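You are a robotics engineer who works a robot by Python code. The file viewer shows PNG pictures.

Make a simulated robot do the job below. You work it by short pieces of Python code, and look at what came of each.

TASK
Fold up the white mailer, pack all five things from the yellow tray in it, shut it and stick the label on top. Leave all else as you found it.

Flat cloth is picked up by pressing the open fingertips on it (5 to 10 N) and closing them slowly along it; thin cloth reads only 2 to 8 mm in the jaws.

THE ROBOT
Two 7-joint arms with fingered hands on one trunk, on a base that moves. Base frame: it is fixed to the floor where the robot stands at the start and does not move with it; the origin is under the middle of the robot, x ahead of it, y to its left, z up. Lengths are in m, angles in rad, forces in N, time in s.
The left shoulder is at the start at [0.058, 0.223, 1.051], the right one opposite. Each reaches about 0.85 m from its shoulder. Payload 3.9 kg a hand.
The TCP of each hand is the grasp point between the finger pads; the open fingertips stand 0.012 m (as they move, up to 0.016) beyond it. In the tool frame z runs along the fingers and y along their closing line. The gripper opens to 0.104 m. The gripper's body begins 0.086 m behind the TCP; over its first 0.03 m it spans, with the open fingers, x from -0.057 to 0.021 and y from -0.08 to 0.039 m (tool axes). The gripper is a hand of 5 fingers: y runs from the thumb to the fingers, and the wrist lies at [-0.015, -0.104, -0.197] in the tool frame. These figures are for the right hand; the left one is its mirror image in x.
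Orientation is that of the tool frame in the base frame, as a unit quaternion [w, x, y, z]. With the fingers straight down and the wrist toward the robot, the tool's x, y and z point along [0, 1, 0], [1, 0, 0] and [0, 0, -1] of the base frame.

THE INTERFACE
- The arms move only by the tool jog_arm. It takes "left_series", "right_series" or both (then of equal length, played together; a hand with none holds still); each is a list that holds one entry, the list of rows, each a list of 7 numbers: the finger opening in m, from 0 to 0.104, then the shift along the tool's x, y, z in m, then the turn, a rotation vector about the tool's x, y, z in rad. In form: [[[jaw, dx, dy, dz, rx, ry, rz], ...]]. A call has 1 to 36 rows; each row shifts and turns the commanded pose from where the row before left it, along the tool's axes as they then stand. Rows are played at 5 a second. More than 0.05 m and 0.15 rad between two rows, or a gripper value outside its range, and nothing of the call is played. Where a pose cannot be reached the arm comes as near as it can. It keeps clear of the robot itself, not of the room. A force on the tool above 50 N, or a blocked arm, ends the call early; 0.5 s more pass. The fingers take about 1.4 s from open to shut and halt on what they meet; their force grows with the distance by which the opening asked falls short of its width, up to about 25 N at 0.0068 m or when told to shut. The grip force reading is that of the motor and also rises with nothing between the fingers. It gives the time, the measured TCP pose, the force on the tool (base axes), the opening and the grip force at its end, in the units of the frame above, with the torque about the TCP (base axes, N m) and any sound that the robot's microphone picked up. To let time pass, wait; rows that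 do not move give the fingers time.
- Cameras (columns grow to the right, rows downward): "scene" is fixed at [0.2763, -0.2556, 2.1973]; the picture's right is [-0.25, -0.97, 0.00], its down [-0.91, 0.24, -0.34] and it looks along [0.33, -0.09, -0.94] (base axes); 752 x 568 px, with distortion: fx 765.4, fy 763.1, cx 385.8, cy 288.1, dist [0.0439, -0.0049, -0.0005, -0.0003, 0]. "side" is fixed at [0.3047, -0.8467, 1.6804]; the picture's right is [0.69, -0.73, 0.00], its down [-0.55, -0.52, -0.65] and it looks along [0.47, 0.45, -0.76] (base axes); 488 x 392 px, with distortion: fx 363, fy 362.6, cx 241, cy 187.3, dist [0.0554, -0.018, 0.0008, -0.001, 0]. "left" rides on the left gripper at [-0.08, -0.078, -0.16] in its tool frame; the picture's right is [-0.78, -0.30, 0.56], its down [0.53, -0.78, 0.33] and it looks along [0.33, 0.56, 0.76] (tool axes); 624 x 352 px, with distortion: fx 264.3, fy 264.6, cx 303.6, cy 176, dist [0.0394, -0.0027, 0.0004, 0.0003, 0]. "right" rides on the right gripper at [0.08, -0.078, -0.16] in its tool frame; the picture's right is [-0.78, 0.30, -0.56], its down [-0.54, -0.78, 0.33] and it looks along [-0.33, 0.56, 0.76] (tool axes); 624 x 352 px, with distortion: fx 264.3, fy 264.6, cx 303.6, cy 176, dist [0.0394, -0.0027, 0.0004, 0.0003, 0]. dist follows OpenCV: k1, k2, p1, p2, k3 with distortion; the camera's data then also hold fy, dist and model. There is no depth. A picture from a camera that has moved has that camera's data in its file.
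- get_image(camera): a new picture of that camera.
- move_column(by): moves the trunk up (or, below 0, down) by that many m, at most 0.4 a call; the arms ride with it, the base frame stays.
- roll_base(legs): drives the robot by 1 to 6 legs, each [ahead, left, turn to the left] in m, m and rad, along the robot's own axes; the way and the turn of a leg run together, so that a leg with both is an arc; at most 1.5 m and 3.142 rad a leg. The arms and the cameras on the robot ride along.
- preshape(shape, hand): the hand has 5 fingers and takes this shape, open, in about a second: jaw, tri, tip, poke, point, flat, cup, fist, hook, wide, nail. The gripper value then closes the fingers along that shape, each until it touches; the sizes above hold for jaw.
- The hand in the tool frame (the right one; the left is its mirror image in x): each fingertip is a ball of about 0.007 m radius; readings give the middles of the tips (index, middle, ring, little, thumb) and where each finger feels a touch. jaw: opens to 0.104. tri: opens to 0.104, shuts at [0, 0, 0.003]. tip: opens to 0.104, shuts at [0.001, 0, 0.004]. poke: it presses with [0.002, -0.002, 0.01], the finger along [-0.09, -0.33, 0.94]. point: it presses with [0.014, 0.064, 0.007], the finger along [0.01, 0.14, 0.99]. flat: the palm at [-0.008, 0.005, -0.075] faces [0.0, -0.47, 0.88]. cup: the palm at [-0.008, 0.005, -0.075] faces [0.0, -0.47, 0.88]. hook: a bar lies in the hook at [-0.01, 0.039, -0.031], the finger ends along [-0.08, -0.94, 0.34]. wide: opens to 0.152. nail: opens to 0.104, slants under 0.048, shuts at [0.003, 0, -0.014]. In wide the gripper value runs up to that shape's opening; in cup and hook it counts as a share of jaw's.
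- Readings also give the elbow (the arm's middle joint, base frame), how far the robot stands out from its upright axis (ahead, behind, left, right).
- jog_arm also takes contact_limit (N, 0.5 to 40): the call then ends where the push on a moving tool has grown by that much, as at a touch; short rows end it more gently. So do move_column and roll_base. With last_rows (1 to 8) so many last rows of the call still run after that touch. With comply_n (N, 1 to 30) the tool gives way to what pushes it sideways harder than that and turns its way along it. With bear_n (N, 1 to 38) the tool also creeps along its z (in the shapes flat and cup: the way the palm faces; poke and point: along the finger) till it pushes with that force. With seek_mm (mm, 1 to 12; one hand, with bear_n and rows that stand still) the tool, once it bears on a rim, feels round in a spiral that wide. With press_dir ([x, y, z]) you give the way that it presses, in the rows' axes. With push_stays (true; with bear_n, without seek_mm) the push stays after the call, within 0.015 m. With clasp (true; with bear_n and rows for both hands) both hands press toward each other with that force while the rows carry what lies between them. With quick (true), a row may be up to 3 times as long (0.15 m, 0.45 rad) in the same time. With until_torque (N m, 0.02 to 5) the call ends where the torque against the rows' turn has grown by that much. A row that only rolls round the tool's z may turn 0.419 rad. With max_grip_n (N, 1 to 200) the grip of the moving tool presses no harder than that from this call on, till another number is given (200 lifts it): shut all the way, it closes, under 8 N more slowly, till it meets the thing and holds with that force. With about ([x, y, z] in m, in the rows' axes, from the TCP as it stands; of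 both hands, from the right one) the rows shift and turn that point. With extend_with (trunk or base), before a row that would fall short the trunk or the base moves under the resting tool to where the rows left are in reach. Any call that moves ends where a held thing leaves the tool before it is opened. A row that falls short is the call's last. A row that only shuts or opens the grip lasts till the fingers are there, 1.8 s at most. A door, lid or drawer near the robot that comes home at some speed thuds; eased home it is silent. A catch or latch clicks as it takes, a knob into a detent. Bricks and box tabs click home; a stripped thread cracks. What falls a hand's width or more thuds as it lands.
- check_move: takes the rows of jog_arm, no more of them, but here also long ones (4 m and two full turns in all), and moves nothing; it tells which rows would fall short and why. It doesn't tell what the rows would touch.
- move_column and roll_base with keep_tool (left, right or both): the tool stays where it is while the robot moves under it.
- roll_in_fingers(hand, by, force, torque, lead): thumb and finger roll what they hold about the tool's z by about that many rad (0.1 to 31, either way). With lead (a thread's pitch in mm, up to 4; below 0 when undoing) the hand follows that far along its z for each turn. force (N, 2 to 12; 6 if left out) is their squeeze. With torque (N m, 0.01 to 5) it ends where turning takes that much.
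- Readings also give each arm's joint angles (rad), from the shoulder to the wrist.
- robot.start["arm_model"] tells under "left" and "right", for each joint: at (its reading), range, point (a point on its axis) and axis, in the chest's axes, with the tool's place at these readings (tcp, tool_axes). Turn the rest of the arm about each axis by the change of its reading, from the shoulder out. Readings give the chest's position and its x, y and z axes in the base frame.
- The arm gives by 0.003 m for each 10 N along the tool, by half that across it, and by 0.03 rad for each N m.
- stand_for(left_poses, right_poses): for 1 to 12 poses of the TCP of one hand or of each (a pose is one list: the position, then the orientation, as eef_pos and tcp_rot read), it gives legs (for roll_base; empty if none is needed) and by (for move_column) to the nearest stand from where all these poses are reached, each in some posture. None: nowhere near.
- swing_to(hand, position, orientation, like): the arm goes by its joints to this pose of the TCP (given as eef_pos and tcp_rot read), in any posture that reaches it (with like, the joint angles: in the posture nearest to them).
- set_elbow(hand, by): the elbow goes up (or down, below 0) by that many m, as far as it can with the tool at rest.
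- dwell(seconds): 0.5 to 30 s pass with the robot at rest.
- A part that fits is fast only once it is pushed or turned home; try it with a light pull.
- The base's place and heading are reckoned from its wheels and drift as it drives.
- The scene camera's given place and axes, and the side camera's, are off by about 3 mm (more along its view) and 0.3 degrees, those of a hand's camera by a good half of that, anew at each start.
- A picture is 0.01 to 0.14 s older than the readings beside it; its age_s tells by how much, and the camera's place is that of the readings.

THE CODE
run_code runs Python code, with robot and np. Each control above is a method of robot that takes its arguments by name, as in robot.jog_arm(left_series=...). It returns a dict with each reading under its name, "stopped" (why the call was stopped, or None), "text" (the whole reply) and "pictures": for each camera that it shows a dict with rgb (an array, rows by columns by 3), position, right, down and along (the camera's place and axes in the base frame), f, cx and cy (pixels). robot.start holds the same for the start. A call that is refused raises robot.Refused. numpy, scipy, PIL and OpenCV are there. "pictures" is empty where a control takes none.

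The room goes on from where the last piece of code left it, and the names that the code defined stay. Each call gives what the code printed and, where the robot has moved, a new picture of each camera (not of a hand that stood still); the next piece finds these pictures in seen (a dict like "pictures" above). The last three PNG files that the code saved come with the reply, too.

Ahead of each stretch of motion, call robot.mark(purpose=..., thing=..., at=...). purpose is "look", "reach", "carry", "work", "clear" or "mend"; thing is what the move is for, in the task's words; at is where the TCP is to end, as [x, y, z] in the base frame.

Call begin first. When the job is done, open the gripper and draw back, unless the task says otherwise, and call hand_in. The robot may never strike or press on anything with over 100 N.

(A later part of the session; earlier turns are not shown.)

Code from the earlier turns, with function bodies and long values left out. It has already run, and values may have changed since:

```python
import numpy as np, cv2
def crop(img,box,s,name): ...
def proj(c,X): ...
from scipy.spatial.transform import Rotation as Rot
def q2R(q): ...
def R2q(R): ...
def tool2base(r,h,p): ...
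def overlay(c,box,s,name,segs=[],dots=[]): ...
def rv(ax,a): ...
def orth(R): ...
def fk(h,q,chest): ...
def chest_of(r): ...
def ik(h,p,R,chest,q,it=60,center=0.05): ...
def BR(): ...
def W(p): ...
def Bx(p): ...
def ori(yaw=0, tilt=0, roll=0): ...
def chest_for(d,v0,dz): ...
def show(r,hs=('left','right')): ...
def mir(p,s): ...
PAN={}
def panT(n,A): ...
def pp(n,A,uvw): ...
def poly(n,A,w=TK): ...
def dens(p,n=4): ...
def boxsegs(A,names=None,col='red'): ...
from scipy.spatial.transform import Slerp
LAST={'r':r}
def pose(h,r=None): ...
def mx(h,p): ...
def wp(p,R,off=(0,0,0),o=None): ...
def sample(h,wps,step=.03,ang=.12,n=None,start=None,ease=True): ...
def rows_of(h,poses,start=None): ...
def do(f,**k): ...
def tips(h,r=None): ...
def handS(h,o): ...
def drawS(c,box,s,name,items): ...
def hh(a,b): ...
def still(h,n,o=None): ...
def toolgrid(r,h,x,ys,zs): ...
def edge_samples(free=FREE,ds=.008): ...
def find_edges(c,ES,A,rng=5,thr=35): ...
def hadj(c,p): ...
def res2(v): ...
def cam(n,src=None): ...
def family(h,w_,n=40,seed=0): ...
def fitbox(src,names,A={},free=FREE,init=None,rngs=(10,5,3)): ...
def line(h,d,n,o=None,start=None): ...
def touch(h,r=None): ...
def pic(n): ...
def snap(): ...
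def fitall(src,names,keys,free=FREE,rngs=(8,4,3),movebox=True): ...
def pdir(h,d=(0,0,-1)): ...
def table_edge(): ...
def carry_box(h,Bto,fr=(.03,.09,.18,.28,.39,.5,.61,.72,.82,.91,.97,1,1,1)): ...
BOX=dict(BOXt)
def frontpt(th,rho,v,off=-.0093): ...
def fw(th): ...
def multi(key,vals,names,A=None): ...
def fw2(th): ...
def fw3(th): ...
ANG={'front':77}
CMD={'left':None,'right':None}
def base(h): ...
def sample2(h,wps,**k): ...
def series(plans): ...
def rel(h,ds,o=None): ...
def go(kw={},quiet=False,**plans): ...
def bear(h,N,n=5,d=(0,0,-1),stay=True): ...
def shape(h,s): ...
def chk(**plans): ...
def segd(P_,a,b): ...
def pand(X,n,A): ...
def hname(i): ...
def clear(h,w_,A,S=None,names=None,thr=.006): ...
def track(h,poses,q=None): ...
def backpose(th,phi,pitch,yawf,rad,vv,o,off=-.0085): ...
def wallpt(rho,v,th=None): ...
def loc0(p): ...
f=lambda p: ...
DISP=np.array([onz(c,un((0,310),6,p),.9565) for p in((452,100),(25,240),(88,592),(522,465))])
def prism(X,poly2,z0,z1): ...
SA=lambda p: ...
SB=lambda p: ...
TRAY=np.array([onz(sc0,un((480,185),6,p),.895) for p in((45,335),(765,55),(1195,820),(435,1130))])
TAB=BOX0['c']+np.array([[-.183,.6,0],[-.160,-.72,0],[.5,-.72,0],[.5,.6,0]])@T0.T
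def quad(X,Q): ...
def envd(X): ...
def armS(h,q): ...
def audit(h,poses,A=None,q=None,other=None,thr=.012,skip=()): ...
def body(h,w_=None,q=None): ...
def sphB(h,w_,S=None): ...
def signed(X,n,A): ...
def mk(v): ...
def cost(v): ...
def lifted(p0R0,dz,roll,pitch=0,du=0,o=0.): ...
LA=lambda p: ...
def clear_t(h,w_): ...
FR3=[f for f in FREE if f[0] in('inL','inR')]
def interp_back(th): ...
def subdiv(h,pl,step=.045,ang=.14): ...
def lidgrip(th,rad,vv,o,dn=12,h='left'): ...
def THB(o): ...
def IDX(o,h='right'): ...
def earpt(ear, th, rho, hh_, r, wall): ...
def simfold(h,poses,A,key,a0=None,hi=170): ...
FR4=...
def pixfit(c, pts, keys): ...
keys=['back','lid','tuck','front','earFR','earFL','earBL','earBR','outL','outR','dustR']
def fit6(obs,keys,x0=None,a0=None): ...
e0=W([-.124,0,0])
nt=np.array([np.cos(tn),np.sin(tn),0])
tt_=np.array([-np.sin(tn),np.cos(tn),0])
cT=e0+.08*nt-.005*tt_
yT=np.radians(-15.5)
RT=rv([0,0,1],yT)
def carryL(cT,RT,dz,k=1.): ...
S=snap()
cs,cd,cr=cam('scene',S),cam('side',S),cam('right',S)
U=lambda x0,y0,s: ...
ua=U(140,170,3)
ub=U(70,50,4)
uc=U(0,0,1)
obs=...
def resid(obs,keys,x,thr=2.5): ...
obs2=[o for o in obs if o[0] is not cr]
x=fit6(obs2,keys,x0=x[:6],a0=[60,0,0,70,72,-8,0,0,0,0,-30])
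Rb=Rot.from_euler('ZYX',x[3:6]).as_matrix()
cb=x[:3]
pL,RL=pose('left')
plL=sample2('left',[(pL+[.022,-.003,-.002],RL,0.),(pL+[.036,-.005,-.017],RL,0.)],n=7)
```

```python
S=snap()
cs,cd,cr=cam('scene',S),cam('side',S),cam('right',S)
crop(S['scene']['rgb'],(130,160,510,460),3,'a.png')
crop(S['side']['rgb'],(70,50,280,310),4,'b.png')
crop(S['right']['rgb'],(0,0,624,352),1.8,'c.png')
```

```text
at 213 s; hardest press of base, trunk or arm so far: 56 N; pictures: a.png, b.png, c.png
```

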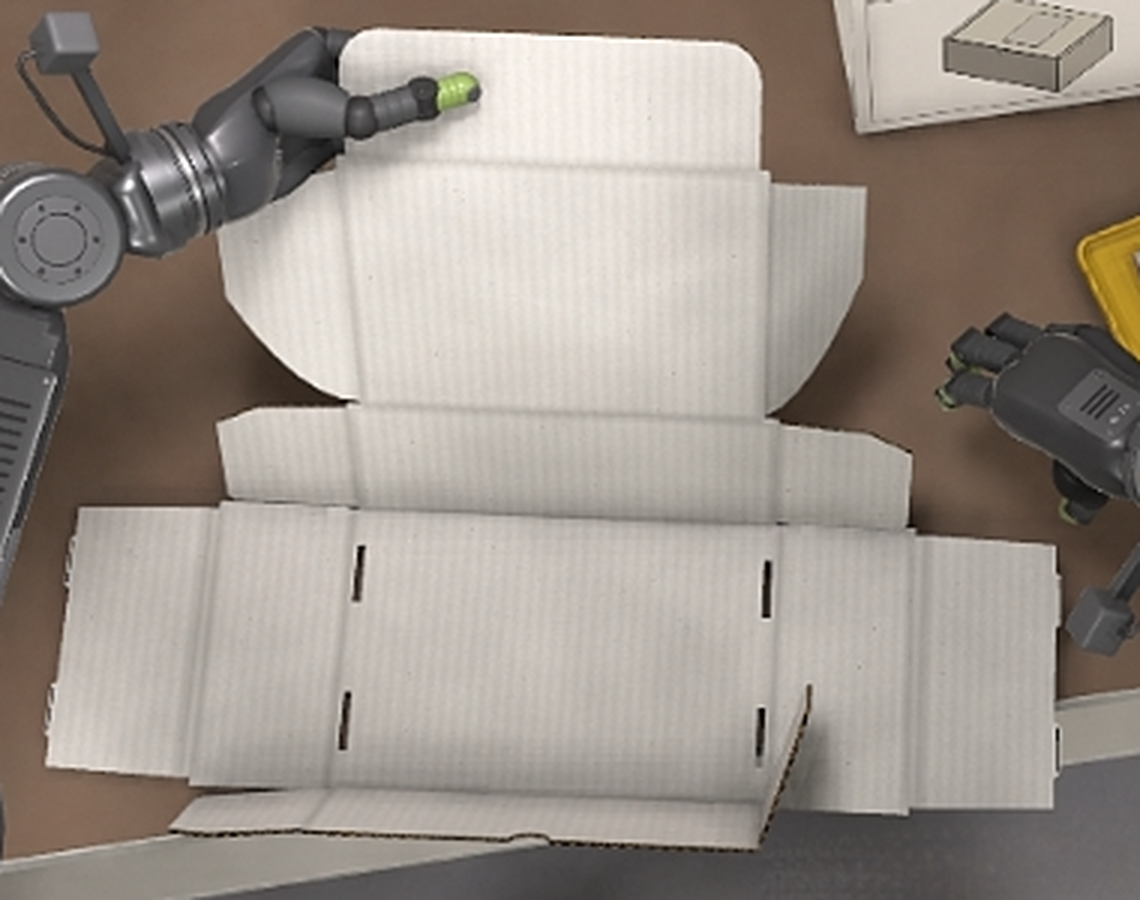

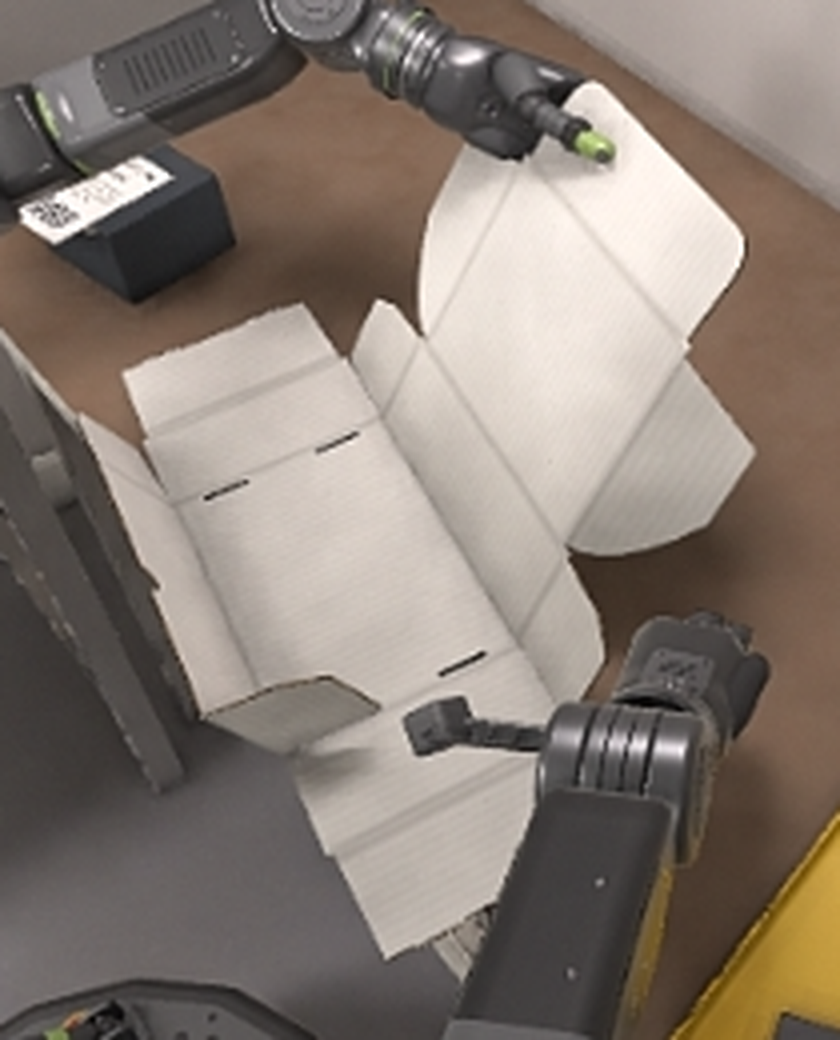

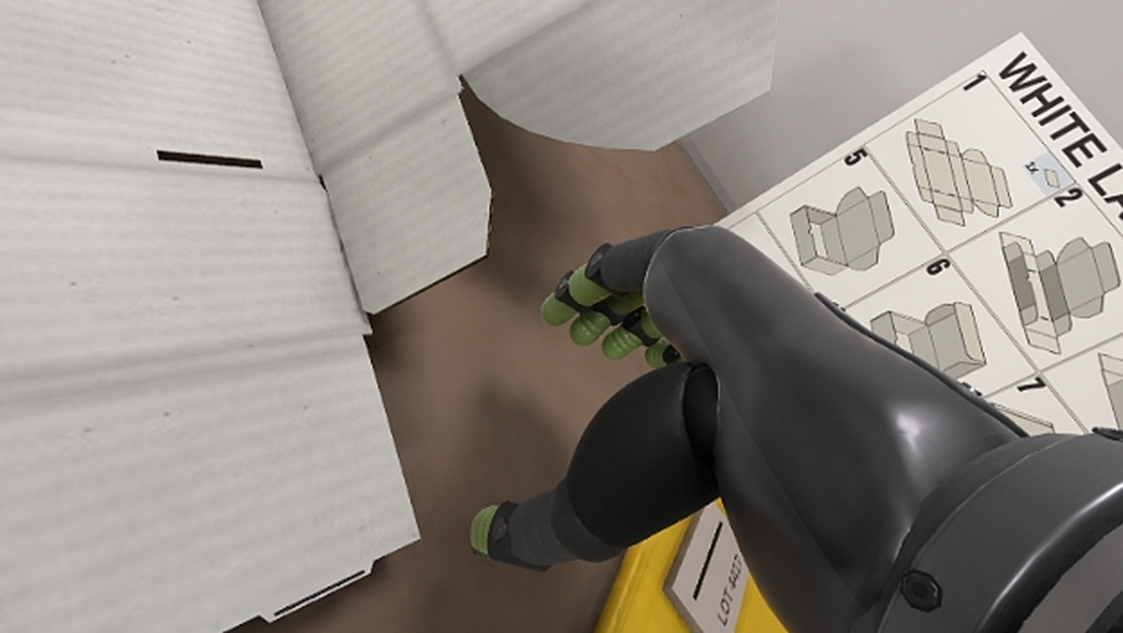

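```python
ua=U(130,160,3);ub=U(70,50,4);uc=U(0,0,1.8)
obs=[(cs,'base',(.06,.119,.003),ua(361,546)),(cs,'base',(.0265,.119,.003),ua(357,601)),(cs,'base',(-.0265,.119,.003),ua(348,691)),(cs,'base',(-.06,.119,.003),ua(343,749)),
(cs,'base',(.06,-.119,.003),ua(768,561)),(cs,'base',(.0265,-.119,.003),ua(766,617)),(cs,'base',(-.0265,-.119,.003),ua(761,707)),(cs,'base',(-.06,-.119,.003),ua(758,767)),
(cd,'base',(.06,.119,.003),ub(358,433)),(cd,'base',(.0265,.119,.003),ub(316,451)),(cd,'base',(-.0265,.119,.003),ub(249,481)),(cd,'base',(-.06,.119,.003),ub(204,499)),
(cd,'base',(.06,-.119,.003),ub(486,653)),(cd,'base',(.0265,-.119,.003),ub(440,674)),
(cr,'base',(.06,-.119,.003),uc(261,164)),(cr,'base',(.0265,-.119,.003),uc(158,155)),
(cs,'inL',(-.076,.2865,.003),ua(47,767)),(cs,'inL',(.076,.2865,.003),ua(79,508)),(cd,'inL',(-.076,.2865,.003),ub(122,374)),(cd,'inL',(.076,.2865,.003),ub(302,303)),
(cs,'inR',(-.076,-.2865,.003),ua(1053,807)),(cs,'inR',(.076,-.2865,.003),ua(1056,547)),(cd,'inR',(-.076,-.2865,.003),ub(386,958)),(cr,'inR',(.076,-.2865,.003),uc(420,539)),
(cs,'lid',(.319,-.115,.003),ua(770,172)),(cd,'lid',(.319,-.115,.003),ub(691,345)),(cs,'lid',(.16,-.115,.003),ua(766,416)),(cd,'lid',(.16,-.115,.003),ub(566,546)),(cs,'lid',(.16,.115,.003),ua(358,402)),(cr,'lid',(.16,-.115,.003),uc(459,76)),
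(cr,'earBR',(.0865,-.1995,.003),uc(369,315)),(cr,'earBR',(.1418,-.1995,.003),uc(487,254)),(cs,'earBR',(.1418,-.1995,.003),ua(911,456)),
(cs,'earBL',(.1418,.1995,.003),ua(217,424)),(cd,'earBL',(.1418,.1995,.003),ub(378,299)),
(cs,'front',(-.1595,-.1225,.0015),ua(758,850)),(cd,'front',(-.1595,-.1225,.0015),ub(203,718)),(cs,'earFR',(-.0865,-.1995,.0015),ua(809,684)),(cd,'earFR',(-.0865,-.1995,.0015),ub(382,710)),(cd,'earFR',(-.1413,-.1995,.0015),ub(330,677)),
(cs,'earFL',(-.1413,.1995,.0015),ua(171,830)),(cd,'earFL',(-.1413,.1995,.0015),ub(79,414)),
(cd,'dustR',(.2883,-.1835,.003),ub(757,452)),(cs,'dustR',(.2883,-.1835,.003),ua(866,187)),(cs,'tuck',(.391,-.09,.003),ua(725,42)),(cs,'tuck',(.391,.09,.003),ua(375,30))]
x=fit6(obs,keys,x0=np.r_[cT,yT,0,0],a0=[55,0,0,70,72,-8,0,0,0,0,-40]);resid(obs,keys,x)
print('dist from table edge',(x[:3]-e0)@nt,(x[:3]-e0)@tt_)
Rb=Rot.from_euler('ZYX',x[3:6]).as_matrix();cb=x[:3];Ax=dict(ANG);Ax.update(zip(keys,x[6:]))
for n,q in [('base',(.083,.1255,0)),('base',(.083,-.1255,0)),('base',(-.083,.1255,0)),('base',(-.083,-.1255,0)),('inR',(-.076,-.2865,0)),('inR',(.076,-.2865,0)),('inL',(-.076,.2865,0)),('inL',(.076,.2865,0))]:
    p=cb+Rb@pp(n,Ax,q);print(n,q,'edge dist %.3f height %.4f'%((p-e0)@nt,p[2]-.8799))
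```

```text
c [ 0.6068 -0.2267  0.8921] in old box [-0.0555  0.0064  0.0122] ypr [-17.1  -5.7  -1.1] {'back': 51.0, 'lid': -3.9, 'tuck': 0.2, 'front': 69.4, 'earFR': 71.9, 'earFL': -6.2, 'earBL': -1.7, 'earBR': 4.4, 'outL': -0.6, 'outR': -0.7, 'dustR': -39.7} res med 0.33 max 5.4
23 inR (0.076, -0.2865, 0.003) [233. 299.] [0.7 5.4]
dist from table edge 0.0688172386846313 0.0015550578495099536
base (0.083, 0.1255, 0) edge dist 0.174 height 0.0181
base (0.083, -0.1255, 0) edge dist 0.125 height 0.0228
base (-0.083, 0.1255, 0) edge dist 0.012 height 0.0016
base (-0.083, -0.1255, 0) edge dist -0.037 height 0.0063
inR (-0.076, -0.2865, 0) edge dist -0.061 height 0.0081
inR (0.076, -0.2865, 0) edge dist 0.088 height 0.0232
inL (-0.076, 0.2865, 0) edge dist 0.050 height -0.0025
inL (0.076, 0.2865, 0) edge dist 0.199 height 0.0126
at 213 s; hardest press of base, trunk or arm so far: 56 N; pictures: none, as the robot has not moved
```

```python
pL,RL=base('left')
plL=sample2('left',[(pL+[.012,-.002,-.004],RL,0.),(pL+[.016,-.003,-.019],RL,0.)],n=6)
r=go(left=plL+[plL[-1]]*3)
```

```text
left miss mm [-0.8 -0.8 -0.6] deg 0.2
t 215.8 stopped: None
left box [0.2084 0.0259 0.221 ] F [-0.6 -0.  -0.5] w 0.0001 g 22.2 q [ 1.18  0.36 -0.78  0.97  1.85 -0.92  0.96]
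right box [ 0.0344 -0.2647  0.0562] F [-0.3 -0.2  0.6] w 0.0796 g 0.0 q [ 1.75  1.23 -2.01  1.94  1.44 -0.45  0.09]
  | left_mean force: [0.37, -0.04, -0.39]
  | left_touch: [[-0.005, 0.0052, 0.005], [0.0089, 0.0018, 0.0048], [0.0256, -0.0028, -0.0007], -, [-0.0058, 0.0016, 0.0004]]
  | right_mean force: [-0.04, 0.2, -0.35]
  | left joints allow a turn about the tool's z of: [1.222, -0.698]
  | hardest press of base, trunk or arm so far: 56 N
  | stops so far: 1
at 216 s; hardest press of base, trunk or arm so far: 56 N; pictures: scene, left, side
```

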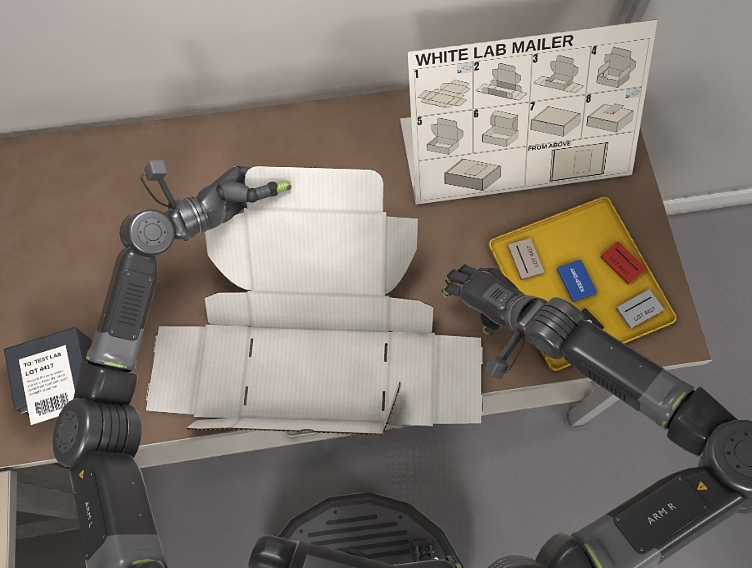

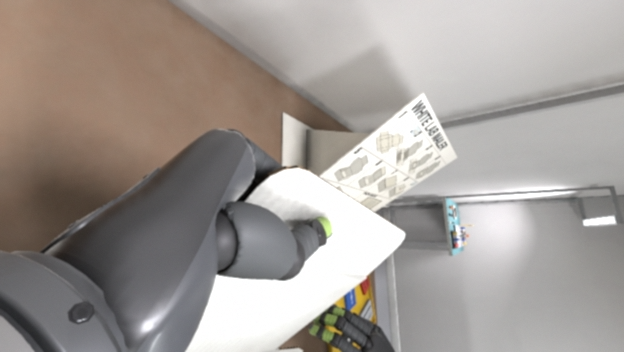

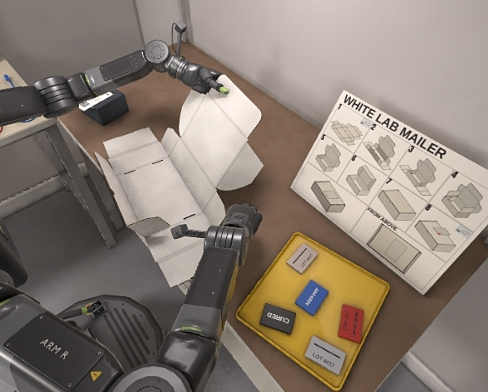

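```python
S=snap()
BOX['c']=np.array([.6165,-.229,.8799]);BOX['yaw']=np.radians(-17.)
ANG.update(back=54,lid=-2,tuck=0,front=69,earFR=72,earFL=-6,earBL=-1,earBR=3,dustR=-40,dustL=0)
FR5=[('inL',[0,5,10]),('inR',[0,5,10]),('outL',[0,2]),('outR',[0,2])]
fitbox(S,['scene','side'],ANG,free=FR3,rngs=(10,6,3))
fitall(S,['scene','side'],['back','lid','tuck','dustL','dustR','earBL','earBR'],free=FR4)
overlay(cam('scene',S),(130,150,510,450),3,'a.png',boxsegs(ANG,list(PAN)))
overlay(cam('side',S),(70,50,280,310),4,'b.png',boxsegs(ANG,list(PAN)))
print('edge dist',(BOX['c']-e0)@nt,np.round(Bx(TAB),3),np.round(Bx(DISP),3),np.round(Bx(TRAY),3))
for h in('left','right'): print(h,np.round(Bx(track(h,[(*pose(h),0)])[0][4][1]),3),tips(h))
```

```text
fit [ 0.6165 -0.2278 -0.297 ] [40, 24] med 0.12511154335940763 vs start [-0.0929 -0.0325 -0.001 ] -10.018171276590888
fit [ 0.6192 -0.2287 -0.286 ] {'back': np.float64(57.0), 'lid': np.float64(-4.2), 'tuck': np.float64(-9.5), 'dustL': np.float64(-2.7), 'dustR': np.float64(-39.2), 'earBL': np.float64(-2.9), 'earBR': np.float64(5.8)} [194, 173] med 0.22 vs start [-0.0901 -0.033  -0.001 ] -9.4
edge dist 0.08133117930995576 [[-0.195  0.609  0.001]
 [ 0.043 -0.689  0.001]
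 [ 0.694 -0.581  0.001]
 [ 0.479  0.721  0.001]] [[ 0.049  0.4    0.077]
 [ 0.005  0.509  0.077]
 [-0.092  0.472  0.077]
 [-0.054  0.364  0.077]] [[ 0.257 -0.303  0.015]
 [ 0.36  -0.531  0.015]
 [ 0.111 -0.64   0.015]
 [ 0.009 -0.412  0.015]]
left [-0.419  0.146  0.311] [[0.2577 0.0421 0.2204]
 [0.2485 0.0425 0.2082]
 [0.237  0.0483 0.1962]
 [0.2306 0.0607 0.1808]
 [0.2491 0.0447 0.2286]]
right [-0.351 -0.295  0.311] [[ 0.135  -0.2225  0.0605]
 [ 0.1467 -0.2338  0.0609]
 [ 0.159  -0.2471  0.065 ]
 [ 0.1664 -0.2587  0.078 ]
 [ 0.0748 -0.295   0.0447]]
at 216 s; hardest press of base, trunk or arm so far: 56 N; pictures: a.png, b.png
```

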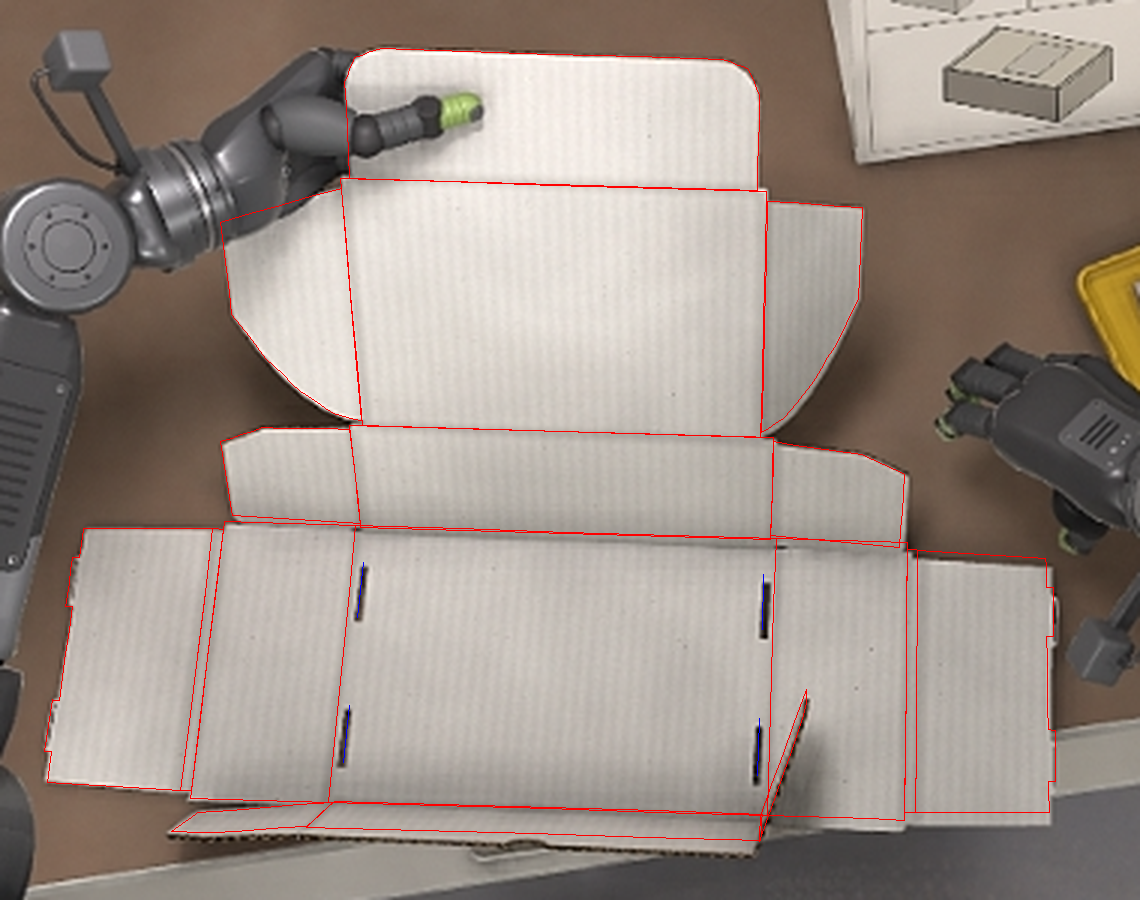

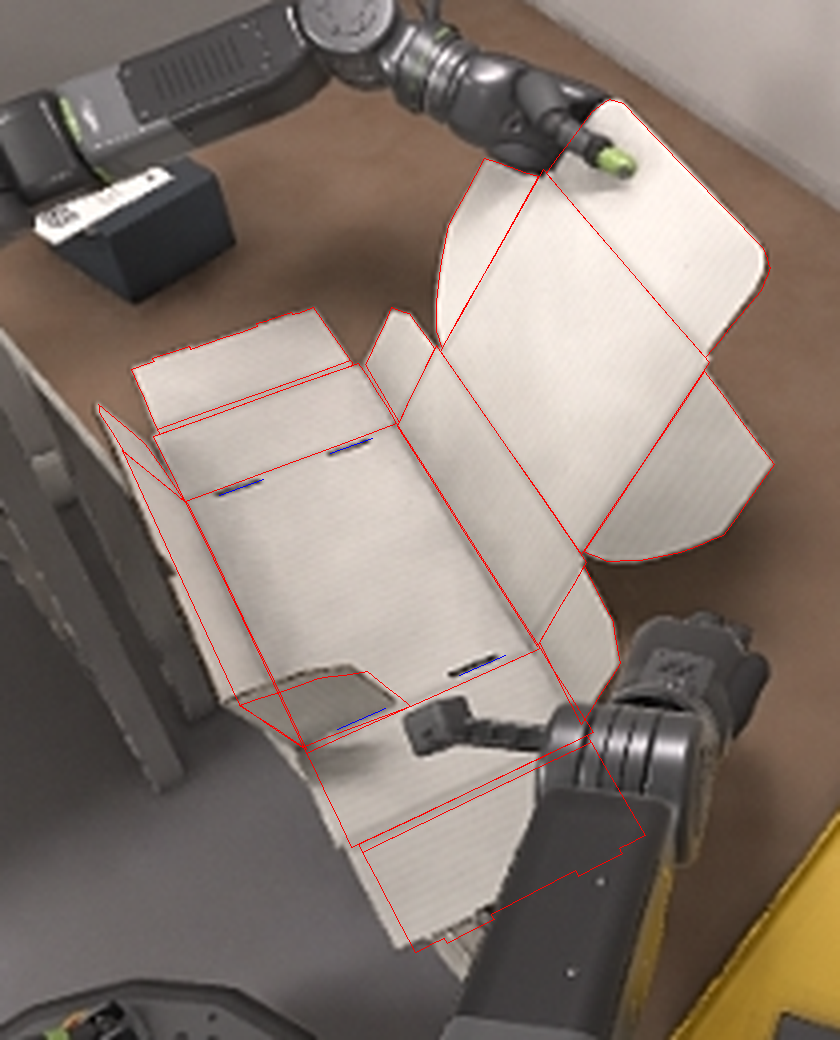

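```python
BOX['c']=np.array([.6165,-.2278,.8799]);BOX['yaw']=-.297
ANG.update(back=56,lid=-3,tuck=-5,earBR=2,earBL=-1,dustL=0)
pL,RL=base('left')
wl=[(pL,RL,.035),(pL-.04*RL[:,2],RL,.055),(pL-.088*RL[:,2]+[0,0,.004],RL,.06)]
Rmid=Slerp([0,1],Rot.from_matrix([RL,BR()@ori(-80,5)]))([.35,.8]).as_matrix()
wl+=[(W([.18,.16,.245]),Rmid[0],.055),(W([.04,.11,.16]),Rmid[1],.05),wp([-.003,.052,.07],ori(-80,2),(0,0,0),.05),wp([-.005,.047,.022],ori(-80,0),(0,0,0),.05)]
plL=sample2('left',wl,step=.035,ang=.13)
print(len(plL))
A=dict(ANG);A.update(back=59,lid=0,tuck=0)
tr=audit('left',plL[5:],A,q=track('left',plL[:5])[-1][0],other=body('right'))
for w_ in plL[3:14]: print(np.round(Bx(w_[0]),3),clear('left',w_,ANG),clear('left',w_,A))
print(np.round(tr[-1][0],2))
chk(left=plL)
```

```text
29
left ik err 0.000 margin 0.38 elbow z 0.17..0.24 {'tuck': '4mm row0 thumb0', 'table': '10mm row23 m0', 'base': '7mm row23 m0'}
[0.25  0.057 0.221] ['dustL:palm 0'] ['tuck:thumb1 -9', 'dustL:palm 2']
[0.249 0.09  0.221] [] ['tuck:thumb0 -5']
[0.249 0.124 0.224] [] ['tuck:thumb0 4']
[0.246 0.142 0.227] [] []
[0.24  0.151 0.231] [] []
[0.231 0.157 0.234] [] []
[0.221 0.161 0.238] [] []
[0.209 0.163 0.241] [] []
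[0.197 0.163 0.243] [] []
[0.186 0.162 0.245] [] []
[0.175 0.158 0.245] [] []
[ 1.02  0.66 -1.1   1.82  1.5  -1.21 -0.58]
every row is in reach
at 216 s; hardest press of base, trunk or arm so far: 56 N; pictures: scene, side
```

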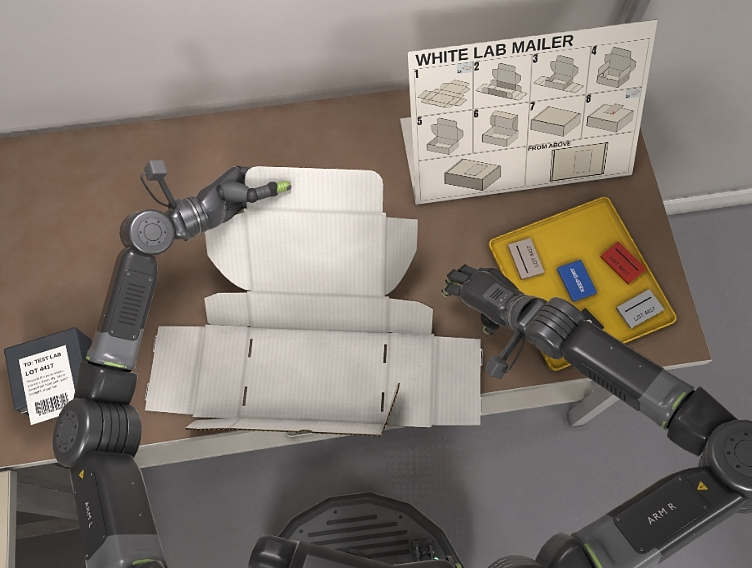

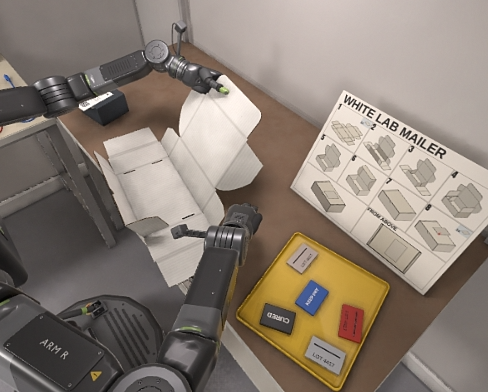

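```python
wl=[(pL-.035*RL[:,2]-.006*RL[:,1],RL,.08),(pL-.088*RL[:,2]-.012*RL[:,1]+[0,0,.004],RL,.08)]
wl+=[(W([.17,.16,.25]),Rmid[0],.07),(W([.04,.11,.16]),Rmid[1],.055),wp([-.003,.052,.07],ori(-80,2),(0,0,0),.05),wp([-.005,.047,.022],ori(-80,0),(0,0,0),.05)]
plL=[(pL,RL,.07)]+sample('left',wl,start=(pL,RL,.07),step=.035,ang=.135)
print(len(plL))
for w_ in plL[:10]: print(np.round(Bx(w_[0]),3),clear('left',w_,ANG),clear('left',w_,A))
if chk(left=plL):
    robot.mark(purpose='reach',thing='base of the white mailer, to hold it down',at=plL[-1][0].tolist())
    r=go(left=plL)
```

```text
26
[0.25  0.05  0.221] ['dustL:palm -2'] ['tuck:thumb4 -3', 'dustL:palm -0']
[0.248 0.062 0.222] ['dustL:palm 1'] ['tuck:thumb3 5', 'dustL:palm 4']
[0.244 0.086 0.224] [] []
[0.24  0.122 0.229] [] []
[0.236 0.141 0.233] [] []
[0.23  0.15  0.237] [] []
[0.22  0.157 0.24 ] [] []
[0.209 0.161 0.244] [] []
[0.197 0.163 0.247] [] []
[0.185 0.163 0.249] [] []
every row is in reach
left miss mm [ 0.4  3.8 -0.4] deg 0.5
t 223.1 stopped: None
left box [-0.0046  0.0508  0.0216] F [-0.2 -0.5  0.3] w 0.0503 g 0.1 q [ 0.91  0.61 -0.93  1.82  1.43 -1.33 -0.61]
right box [ 0.1125 -0.26    0.0563] F [ 0.3  0.3 -0.8] w 0.0796 g 0.1 q [ 1.76  1.23 -2.01  1.94  1.44 -0.46  0.09]
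  | left joints allow a turn about the tool's z of: [2.793, -1.92]
  | hardest press of base, trunk or arm so far: 56 N
  | stops so far: 1
at 223 s; hardest press of base, trunk or arm so far: 56 N; pictures: scene, left, side
```

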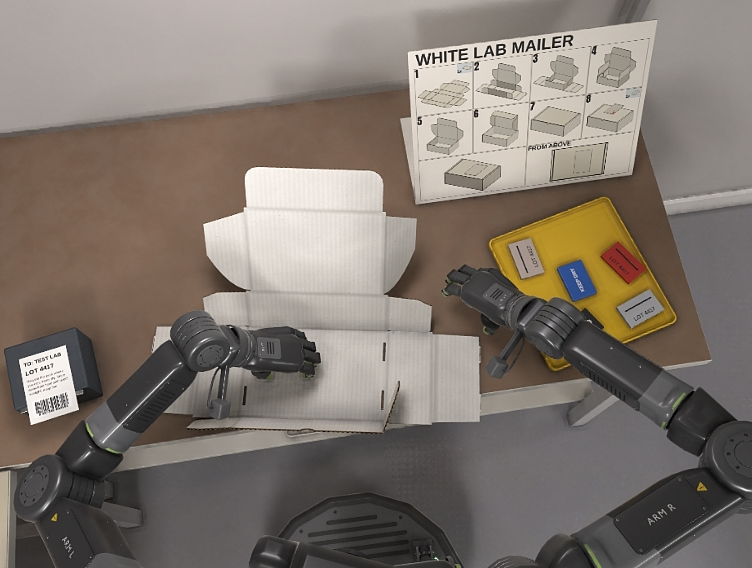

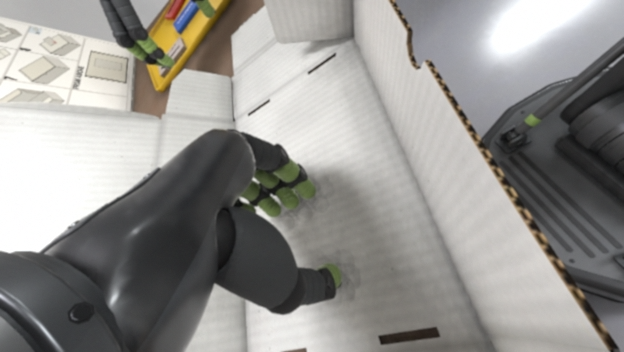

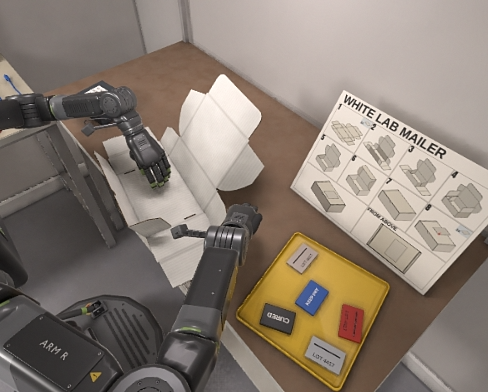

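```python
def raisept(phi,rad,u,sv=-1,r=.0085):
    f=np.radians(phi);return np.array([u,sv*(.1255+rad*np.cos(f)+r*np.sin(f)),.0015+rad*np.sin(f)-r*np.cos(f)])
def overpt(beta,rr,u,sv=-1,r=.0085,phi=90):
    A=dict(ANG);s='R' if sv<0 else 'L';A.update({'out'+s:phi,'strip'+s:beta/2,'in'+s:beta/2})
    return pp('in'+s,A,[u,sv*(.2102+rr),.0015-r])
OO=.104
wB=[wp([-.054,-.312,.03],ori(10,0,40),IDX(OO),OO),wp([-.054,-.305,-.028],ori(10,0,40),IDX(OO),OO),wp([-.054,-.268,-.028],ori(10,0,40),IDX(OO),OO)]
wC=[wp(raisept(f,.142,u),ori(10,t,ro),IDX(OO),OO) for f,u,t,ro in[(0,-.054,0,40),(20,-.045,0,40),(45,-.035,3,38),(70,-.03,8,32),(90,-.03,12,26)]]
wD=[wp(overpt(b,.054,u),ori(8,t,ro),IDX(OO),OO) for b,u,t,ro in[(25,-.028,16,22),(50,-.024,21,18),(65,-.01,24,14),(70,.012,24,12),(95,.014,20,3)]]
wE=[wp(overpt(95,.054,u),ori(y,t,0),IDX(o),o) for y,u,t,o in[(20,-.012,19,.104),(45,-.022,18,.104),(70,-.022,18,.09),(90,-.018,22,.06)]]
def trk(h,poses,dz=0,q=None):
    r0=LAST['r'];r1=dict(r0);r1['chest position']=list(np.array(r0['chest position'])+[0,0,dz]);LAST['r']=r1
    try: return track(h,poses,q)
    finally: LAST['r']=r0
allp=sample2('right',wB+wC+wD+wE,step=.02,ang=.1,ease=False)
for dz in(0,.08):
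    tr=trk('right',allp,dz);print('dz',dz)
    for w_,x_ in list(zip(allp,tr))[::4]: print(np.round(Bx(w_[0]),3),np.round(x_[0],2),'err %.3f m %.2f'%(x_[1],x_[3]),np.round(Bx(x_[4][3]),2))
```

```text
dz 0
[ 0.079 -0.27   0.056] [ 1.54  1.36 -1.77  2.04  1.39 -0.52  0.15] err 0.000 m 0.47 [-0.21 -0.6   0.3 ]
[-0.03  -0.304  0.052] [ 0.99  1.71 -1.38  2.31  1.45 -0.36  0.27] err 0.000 m 0.20 [-0.31 -0.63  0.33]
[-0.095 -0.324  0.041] [ 1.01  1.92 -1.63  2.39  1.97 -0.18 -0.11] err 0.000 m 0.12 [-0.37 -0.62  0.36]
[-0.111 -0.328  0.011] [ 1.37  1.94 -2.08  2.33  2.1  -0.2  -0.18] err 0.000 m 0.18 [-0.4  -0.62  0.32]
[-0.111 -0.285 -0.029] [ 0.69  1.69 -1.63  2.33  2.11  0.17 -0.18] err 0.000 m 0.18 [-0.31 -0.62  0.32]
[-0.1   -0.276  0.05 ] [ 0.08  1.94 -0.9   2.49  2.08  0.22  0.1 ] err 0.000 m 0.02 [-0.29 -0.6   0.41]
[-0.09  -0.226  0.109] [-0.22  2.33 -0.45  2.51  2.43  0.55  0.09] err 0.100 m 0.00 [-0.24 -0.53  0.52]
[-0.087 -0.151  0.132] [-0.3   2.57  0.07  2.51  2.86  0.93 -0.05] err 0.199 m 0.00 [-0.21 -0.46  0.56]
[-0.07  -0.088  0.097] [-1.15  2.57  2.05  2.51  2.86  2.01 -2.13] err 0.520 m 0.00 [-0.06 -0.42  0.42]
[-0.047 -0.082  0.071] [-1.15  2.57  1.79  2.51  2.86  2.01 -1.92] err 0.481 m 0.00 [-0.06 -0.42  0.42]
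[-0.061 -0.103  0.072] [-1.15  2.57  2.52  2.51  2.86  2.01 -3.  ] err 0.637 m 0.00 [-0.07 -0.42  0.43]
[-0.049 -0.116  0.073] [-1.15  2.57  2.57  2.51  2.86  2.01 -3.  ] err 0.640 m 0.00 [-0.07 -0.43  0.43]
[-0.024 -0.111  0.076] [-1.15  2.57  2.57  2.51  2.86  2.01 -3.  ] err 0.643 m 0.00 [-0.07 -0.43  0.43]
dz 0.08
[ 0.079 -0.27   0.056] [ 1.37  1.28 -1.83  1.94  1.18 -0.33  0.25] err 0.000 m 0.57 [-0.19 -0.59  0.36]
[-0.03  -0.304  0.052] [ 0.74  1.59 -1.39  2.19  1.03 -0.18  0.54] err 0.000 m 0.32 [-0.28 -0.62  0.38]
[-0.095 -0.324  0.041] [ 1.07  1.74 -1.93  2.24  0.72  0.03  0.99] err 0.000 m 0.28 [-0.33 -0.63  0.4 ]
[-0.111 -0.328  0.011] [ 0.68  1.67 -1.72  2.15  1.21  0.24  0.67] err 0.000 m 0.37 [-0.3  -0.62  0.39]
[-0.111 -0.285 -0.029] [ 0.25  1.48 -1.33  2.11  1.77  0.26  0.06] err 0.000 m 0.40 [-0.28 -0.62  0.34]
[-0.1   -0.276  0.05 ] [ 0.1   1.66 -1.04  2.32  2.21  0.22 -0.25] err 0.000 m 0.19 [-0.28 -0.62  0.4 ]
[-0.09  -0.226  0.109] [-0.65  1.85 -0.19  2.51  2.7   0.58 -0.57] err 0.029 m 0.00 [-0.23 -0.6   0.44]
[-0.087 -0.151  0.132] [-1.11  2.44  0.38  2.51  2.86  1.29 -0.41] err 0.097 m 0.00 [-0.08 -0.46  0.48]
[-0.07  -0.088  0.097] [-1.15  2.57  0.86  2.51  2.86  2.01 -0.71] err 0.293 m 0.00 [-0.06 -0.42  0.48]
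[-0.047 -0.082  0.071] [-1.15  2.57  0.95  2.51  2.86  2.01 -0.99] err 0.328 m 0.00 [-0.06 -0.42  0.48]
[-0.061 -0.103  0.072] [-1.15  2.57  0.56  2.51  2.86  1.41 -0.92] err 0.129 m 0.00 [-0.06 -0.42  0.48]
[-0.049 -0.116  0.073] [-1.15  2.57  0.36  2.37  2.6   0.8  -0.86] err 0.008 m 0.00 [-0.06 -0.43  0.48]
[-0.024 -0.111  0.076] [-1.15  2.46  0.43  2.11  1.69  0.34 -0.24] err 0.004 m 0.00 [-0.07 -0.46  0.47]
at 223 s; hardest press of base, trunk or arm so far: 56 N; pictures: none, as the robot has not moved
```

```python
S=snap()
FRr=[('inL',[5,10]),('inR',[0,5,10])]
fitbox(S,['scene','side'],ANG,free=FRr,rngs=(6,4,3))
fitall(S,['scene','side'],['back','lid','tuck','dustL','dustR','earBL','earBR'],free=[f for f in FR4 if f[0][:2]!='in'],movebox=False)
overlay(cam('scene',S),(130,150,510,450),3,'a.png',boxsegs(ANG,list(PAN)))
overlay(cam('left',S),(0,0,624,352),1.8,'b.png',multi('front',[62,66,70,74],['front'])+boxsegs(ANG,['base']))
for yaw,ug,vg in[(-25,-.025,.02),(-20,-.025,.01),(-30,-.03,.015)]:
    w_=wp([ug,vg,.0105],ori(yaw,0),(.011,.059,.004),.104)
    A=dict(ANG);A['front']=60
    for a in range(60,100):
        A['front']=a
        if not clear('left',w_,A,names=['front'],thr=0)[:1] or not clear('left',w_,A,names=['front'],thr=0)[0].startswith('front:thumb'): break
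    x_=track('left',subdiv('left',[w_]))[-1]
    print(yaw,np.round(Bx(w_[0]),3),'wall',a,clear('left',w_,A,names=['front']),np.round(x_[0],2),'err %.3f m %.2f'%(x_[1],x_[3]),np.round(Bx(x_[4][3]),2))
```

```text
fit [ 0.6183 -0.2284 -0.2875] [19, 10] med 0.06781401686108732 vs start [-0.091  -0.0328 -0.001 ] -9.475954849714292
fit [ 0.6183 -0.2284 -0.2875] {'back': np.float64(53.6), 'lid': np.float64(-0.8), 'tuck': np.float64(-3.9), 'dustL': np.float64(2.3), 'dustR': np.float64(-41.9), 'earBL': np.float64(0.3), 'earBR': np.float64(3.3)} [153, 153] med 0.22 vs start [-0.091  -0.0328 -0.001 ] -9.5
-25 [-0.083  0.035  0.014] wall 70 ['front:thumb4 1', 'table:m0 2'] [ 0.84  0.71 -1.17  2.38  0.58 -1.44  0.85] err 0.000 m 0.13 [-0.26  0.37  0.13]
-20 [-0.084  0.02   0.014] wall 68 ['front:thumb4 1', 'table:m0 2'] [ 0.87  0.64 -1.23  2.38  0.51 -1.54  0.98] err 0.000 m 0.13 [-0.24  0.35  0.13]
-30 [-0.087  0.035  0.014] wall 68 ['front:thumb4 0', 'table:m0 2'] [ 0.84  0.74 -1.16  2.38  0.64 -1.38  0.76] err 0.000 m 0.13 [-0.26  0.38  0.14]
at 223 s; hardest press of base, trunk or arm so far: 56 N; pictures: a.png, b.png
```

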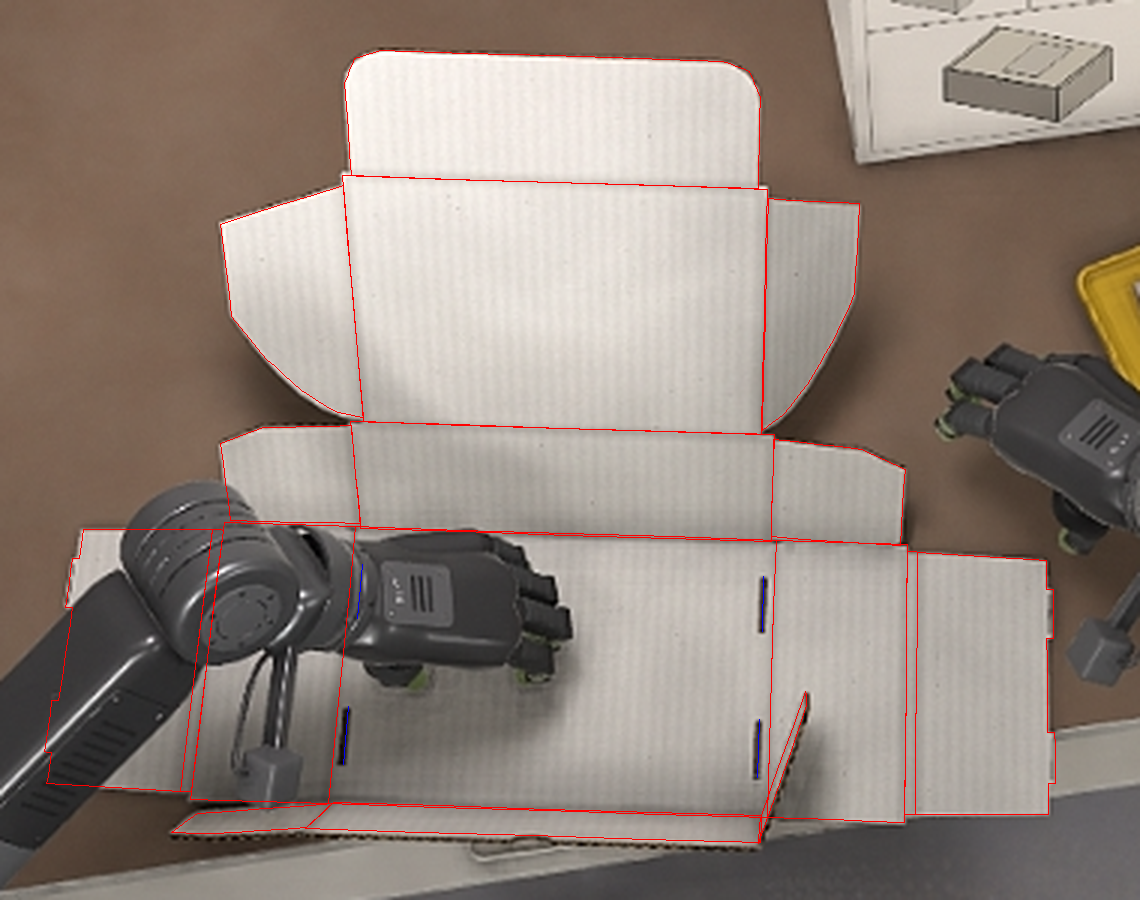

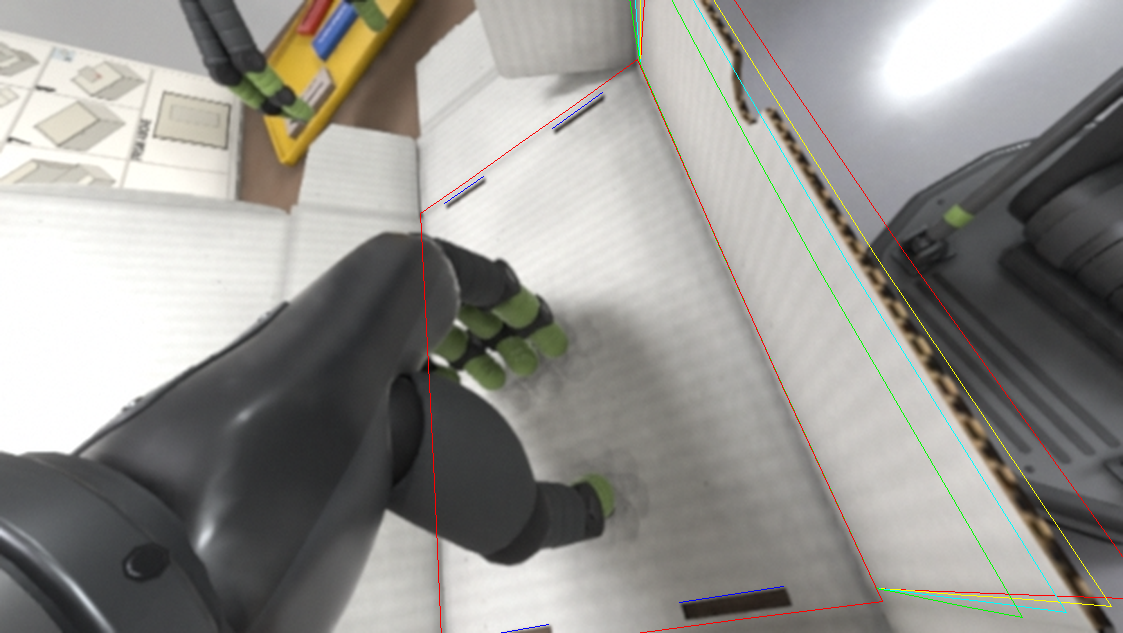

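```python
ANG.update(front=68,earFR=72)
CMD['left']=None;CMD['right']=None
MIDL=(.011,.059,.004)
wl=[wp([-.012,.045,.07],ori(-74,0),(0,0,0),.06),wp([-.045,.042,.098],ori(-52,0),(0,0,0),.085),wp([-.08,.037,.092],ori(-32,0),(0,0,0),.104),wp([-.028,.02,.05],ori(-25,0),MIDL,.104),wp([-.028,.02,.0135],ori(-25,0),MIDL,.104)]
plL=sample2('left',wl,step=.03,ang=.12)
O=.07
wr=[wp([.128,-.212,.04],ori(46,10),IDX(O),O),wp([.126,-.186,.032],ori(44,10),IDX(O),O)]
plR=sample2('right',wr,n=6)
tr=audit('left',subdiv('left',plL,.008,.05),ANG,other=body('right'))
tr=audit('right',plR,ANG,other=body('left'))
print(len(plL));chk(left=plL,right=plR)
```

```text
left ik err 0.000 margin 0.08 elbow z 0.15..0.24 {'front': '3mm row36 thumb4', 'table': '5mm row36 m0', 'base': '2mm row36 m0'}
right ik err 0.000 margin 0.53 elbow z 0.23..0.30 {'earBR': '-5mm row5 i2', 'inR': '6mm row5 thumb0', 'table': '9mm row5 thumb0'}
13
every row is in reach
at 223 s; hardest press of base, trunk or arm so far: 56 N; pictures: scene, side
```

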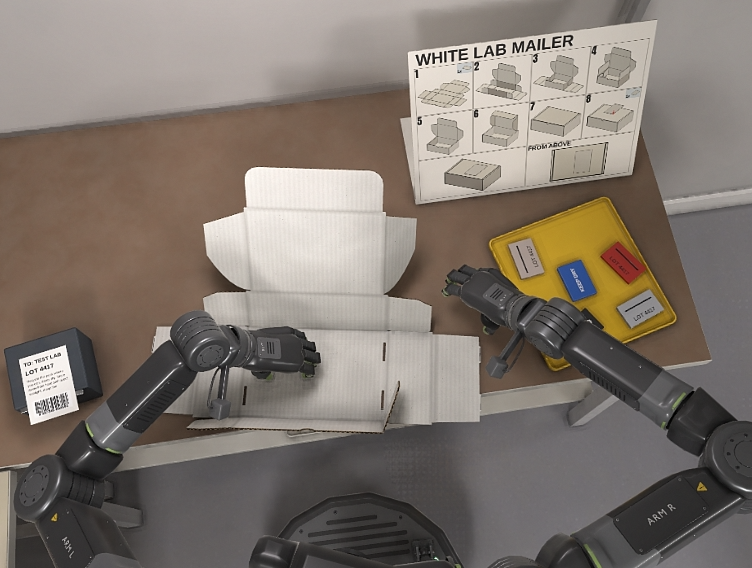

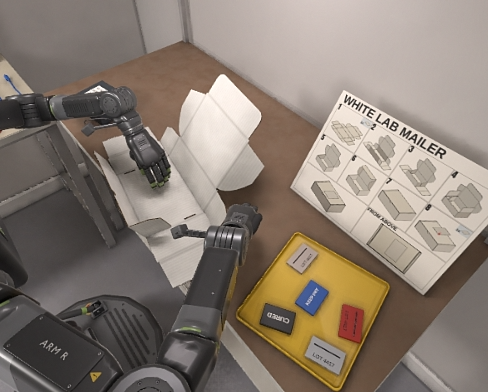

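```python
robot.mark(purpose='reach',thing='base and front wall of the white mailer, to hold them',at=plL[-1][0].tolist())
r=go(left=plL,quiet=True)
r=bear('left',18,n=7);show(r);print(tips('left'),touch('left'))
```

```text
left miss mm [-0.1 -2.2 -0.6] deg 0.4
t 228.4 stopped: None
left box [-0.0856  0.0316  0.0116] F [-4.5  3.7 19.1] w 0.0971 g 0.0 q [ 0.7   0.69 -1.08  2.4   0.49 -1.44  0.79]
right box [ 0.1059 -0.2613  0.0568] F [-0.1 -0.   0.5] w 0.0796 g 0.2 q [ 1.75  1.23 -2.01  1.94  1.44 -0.45  0.09]
  | left_mean force: [-2.15, 2.44, 12.21]
  | left_still pressing with: 18
  | left_touch: [-, [0.0092, 0.0608, 0.0106], -, -, [-0.0054, -0.0218, -0.0631]]
  | right_mean force: [-0.26, -0.09, -0.12]
  | left joints allow a turn about the tool's z of: [4.189, -0.698]
  | hardest press of base, trunk or arm so far: 56 N
  | stops so far: 1
[[-0.036   0.002   0.0109]
 [-0.0282  0.0182  0.01  ]
 [-0.0217  0.0314  0.0143]
 [-0.0174  0.0472  0.0336]
 [-0.1389  0.0564  0.0081]] [(1, array([-0.0261,  0.0145,  0.0036])), (4, array([-0.1102,  0.0368,  0.0737]))]
at 228 s; hardest press of base, trunk or arm so far: 56 N; pictures: scene, left, side
```

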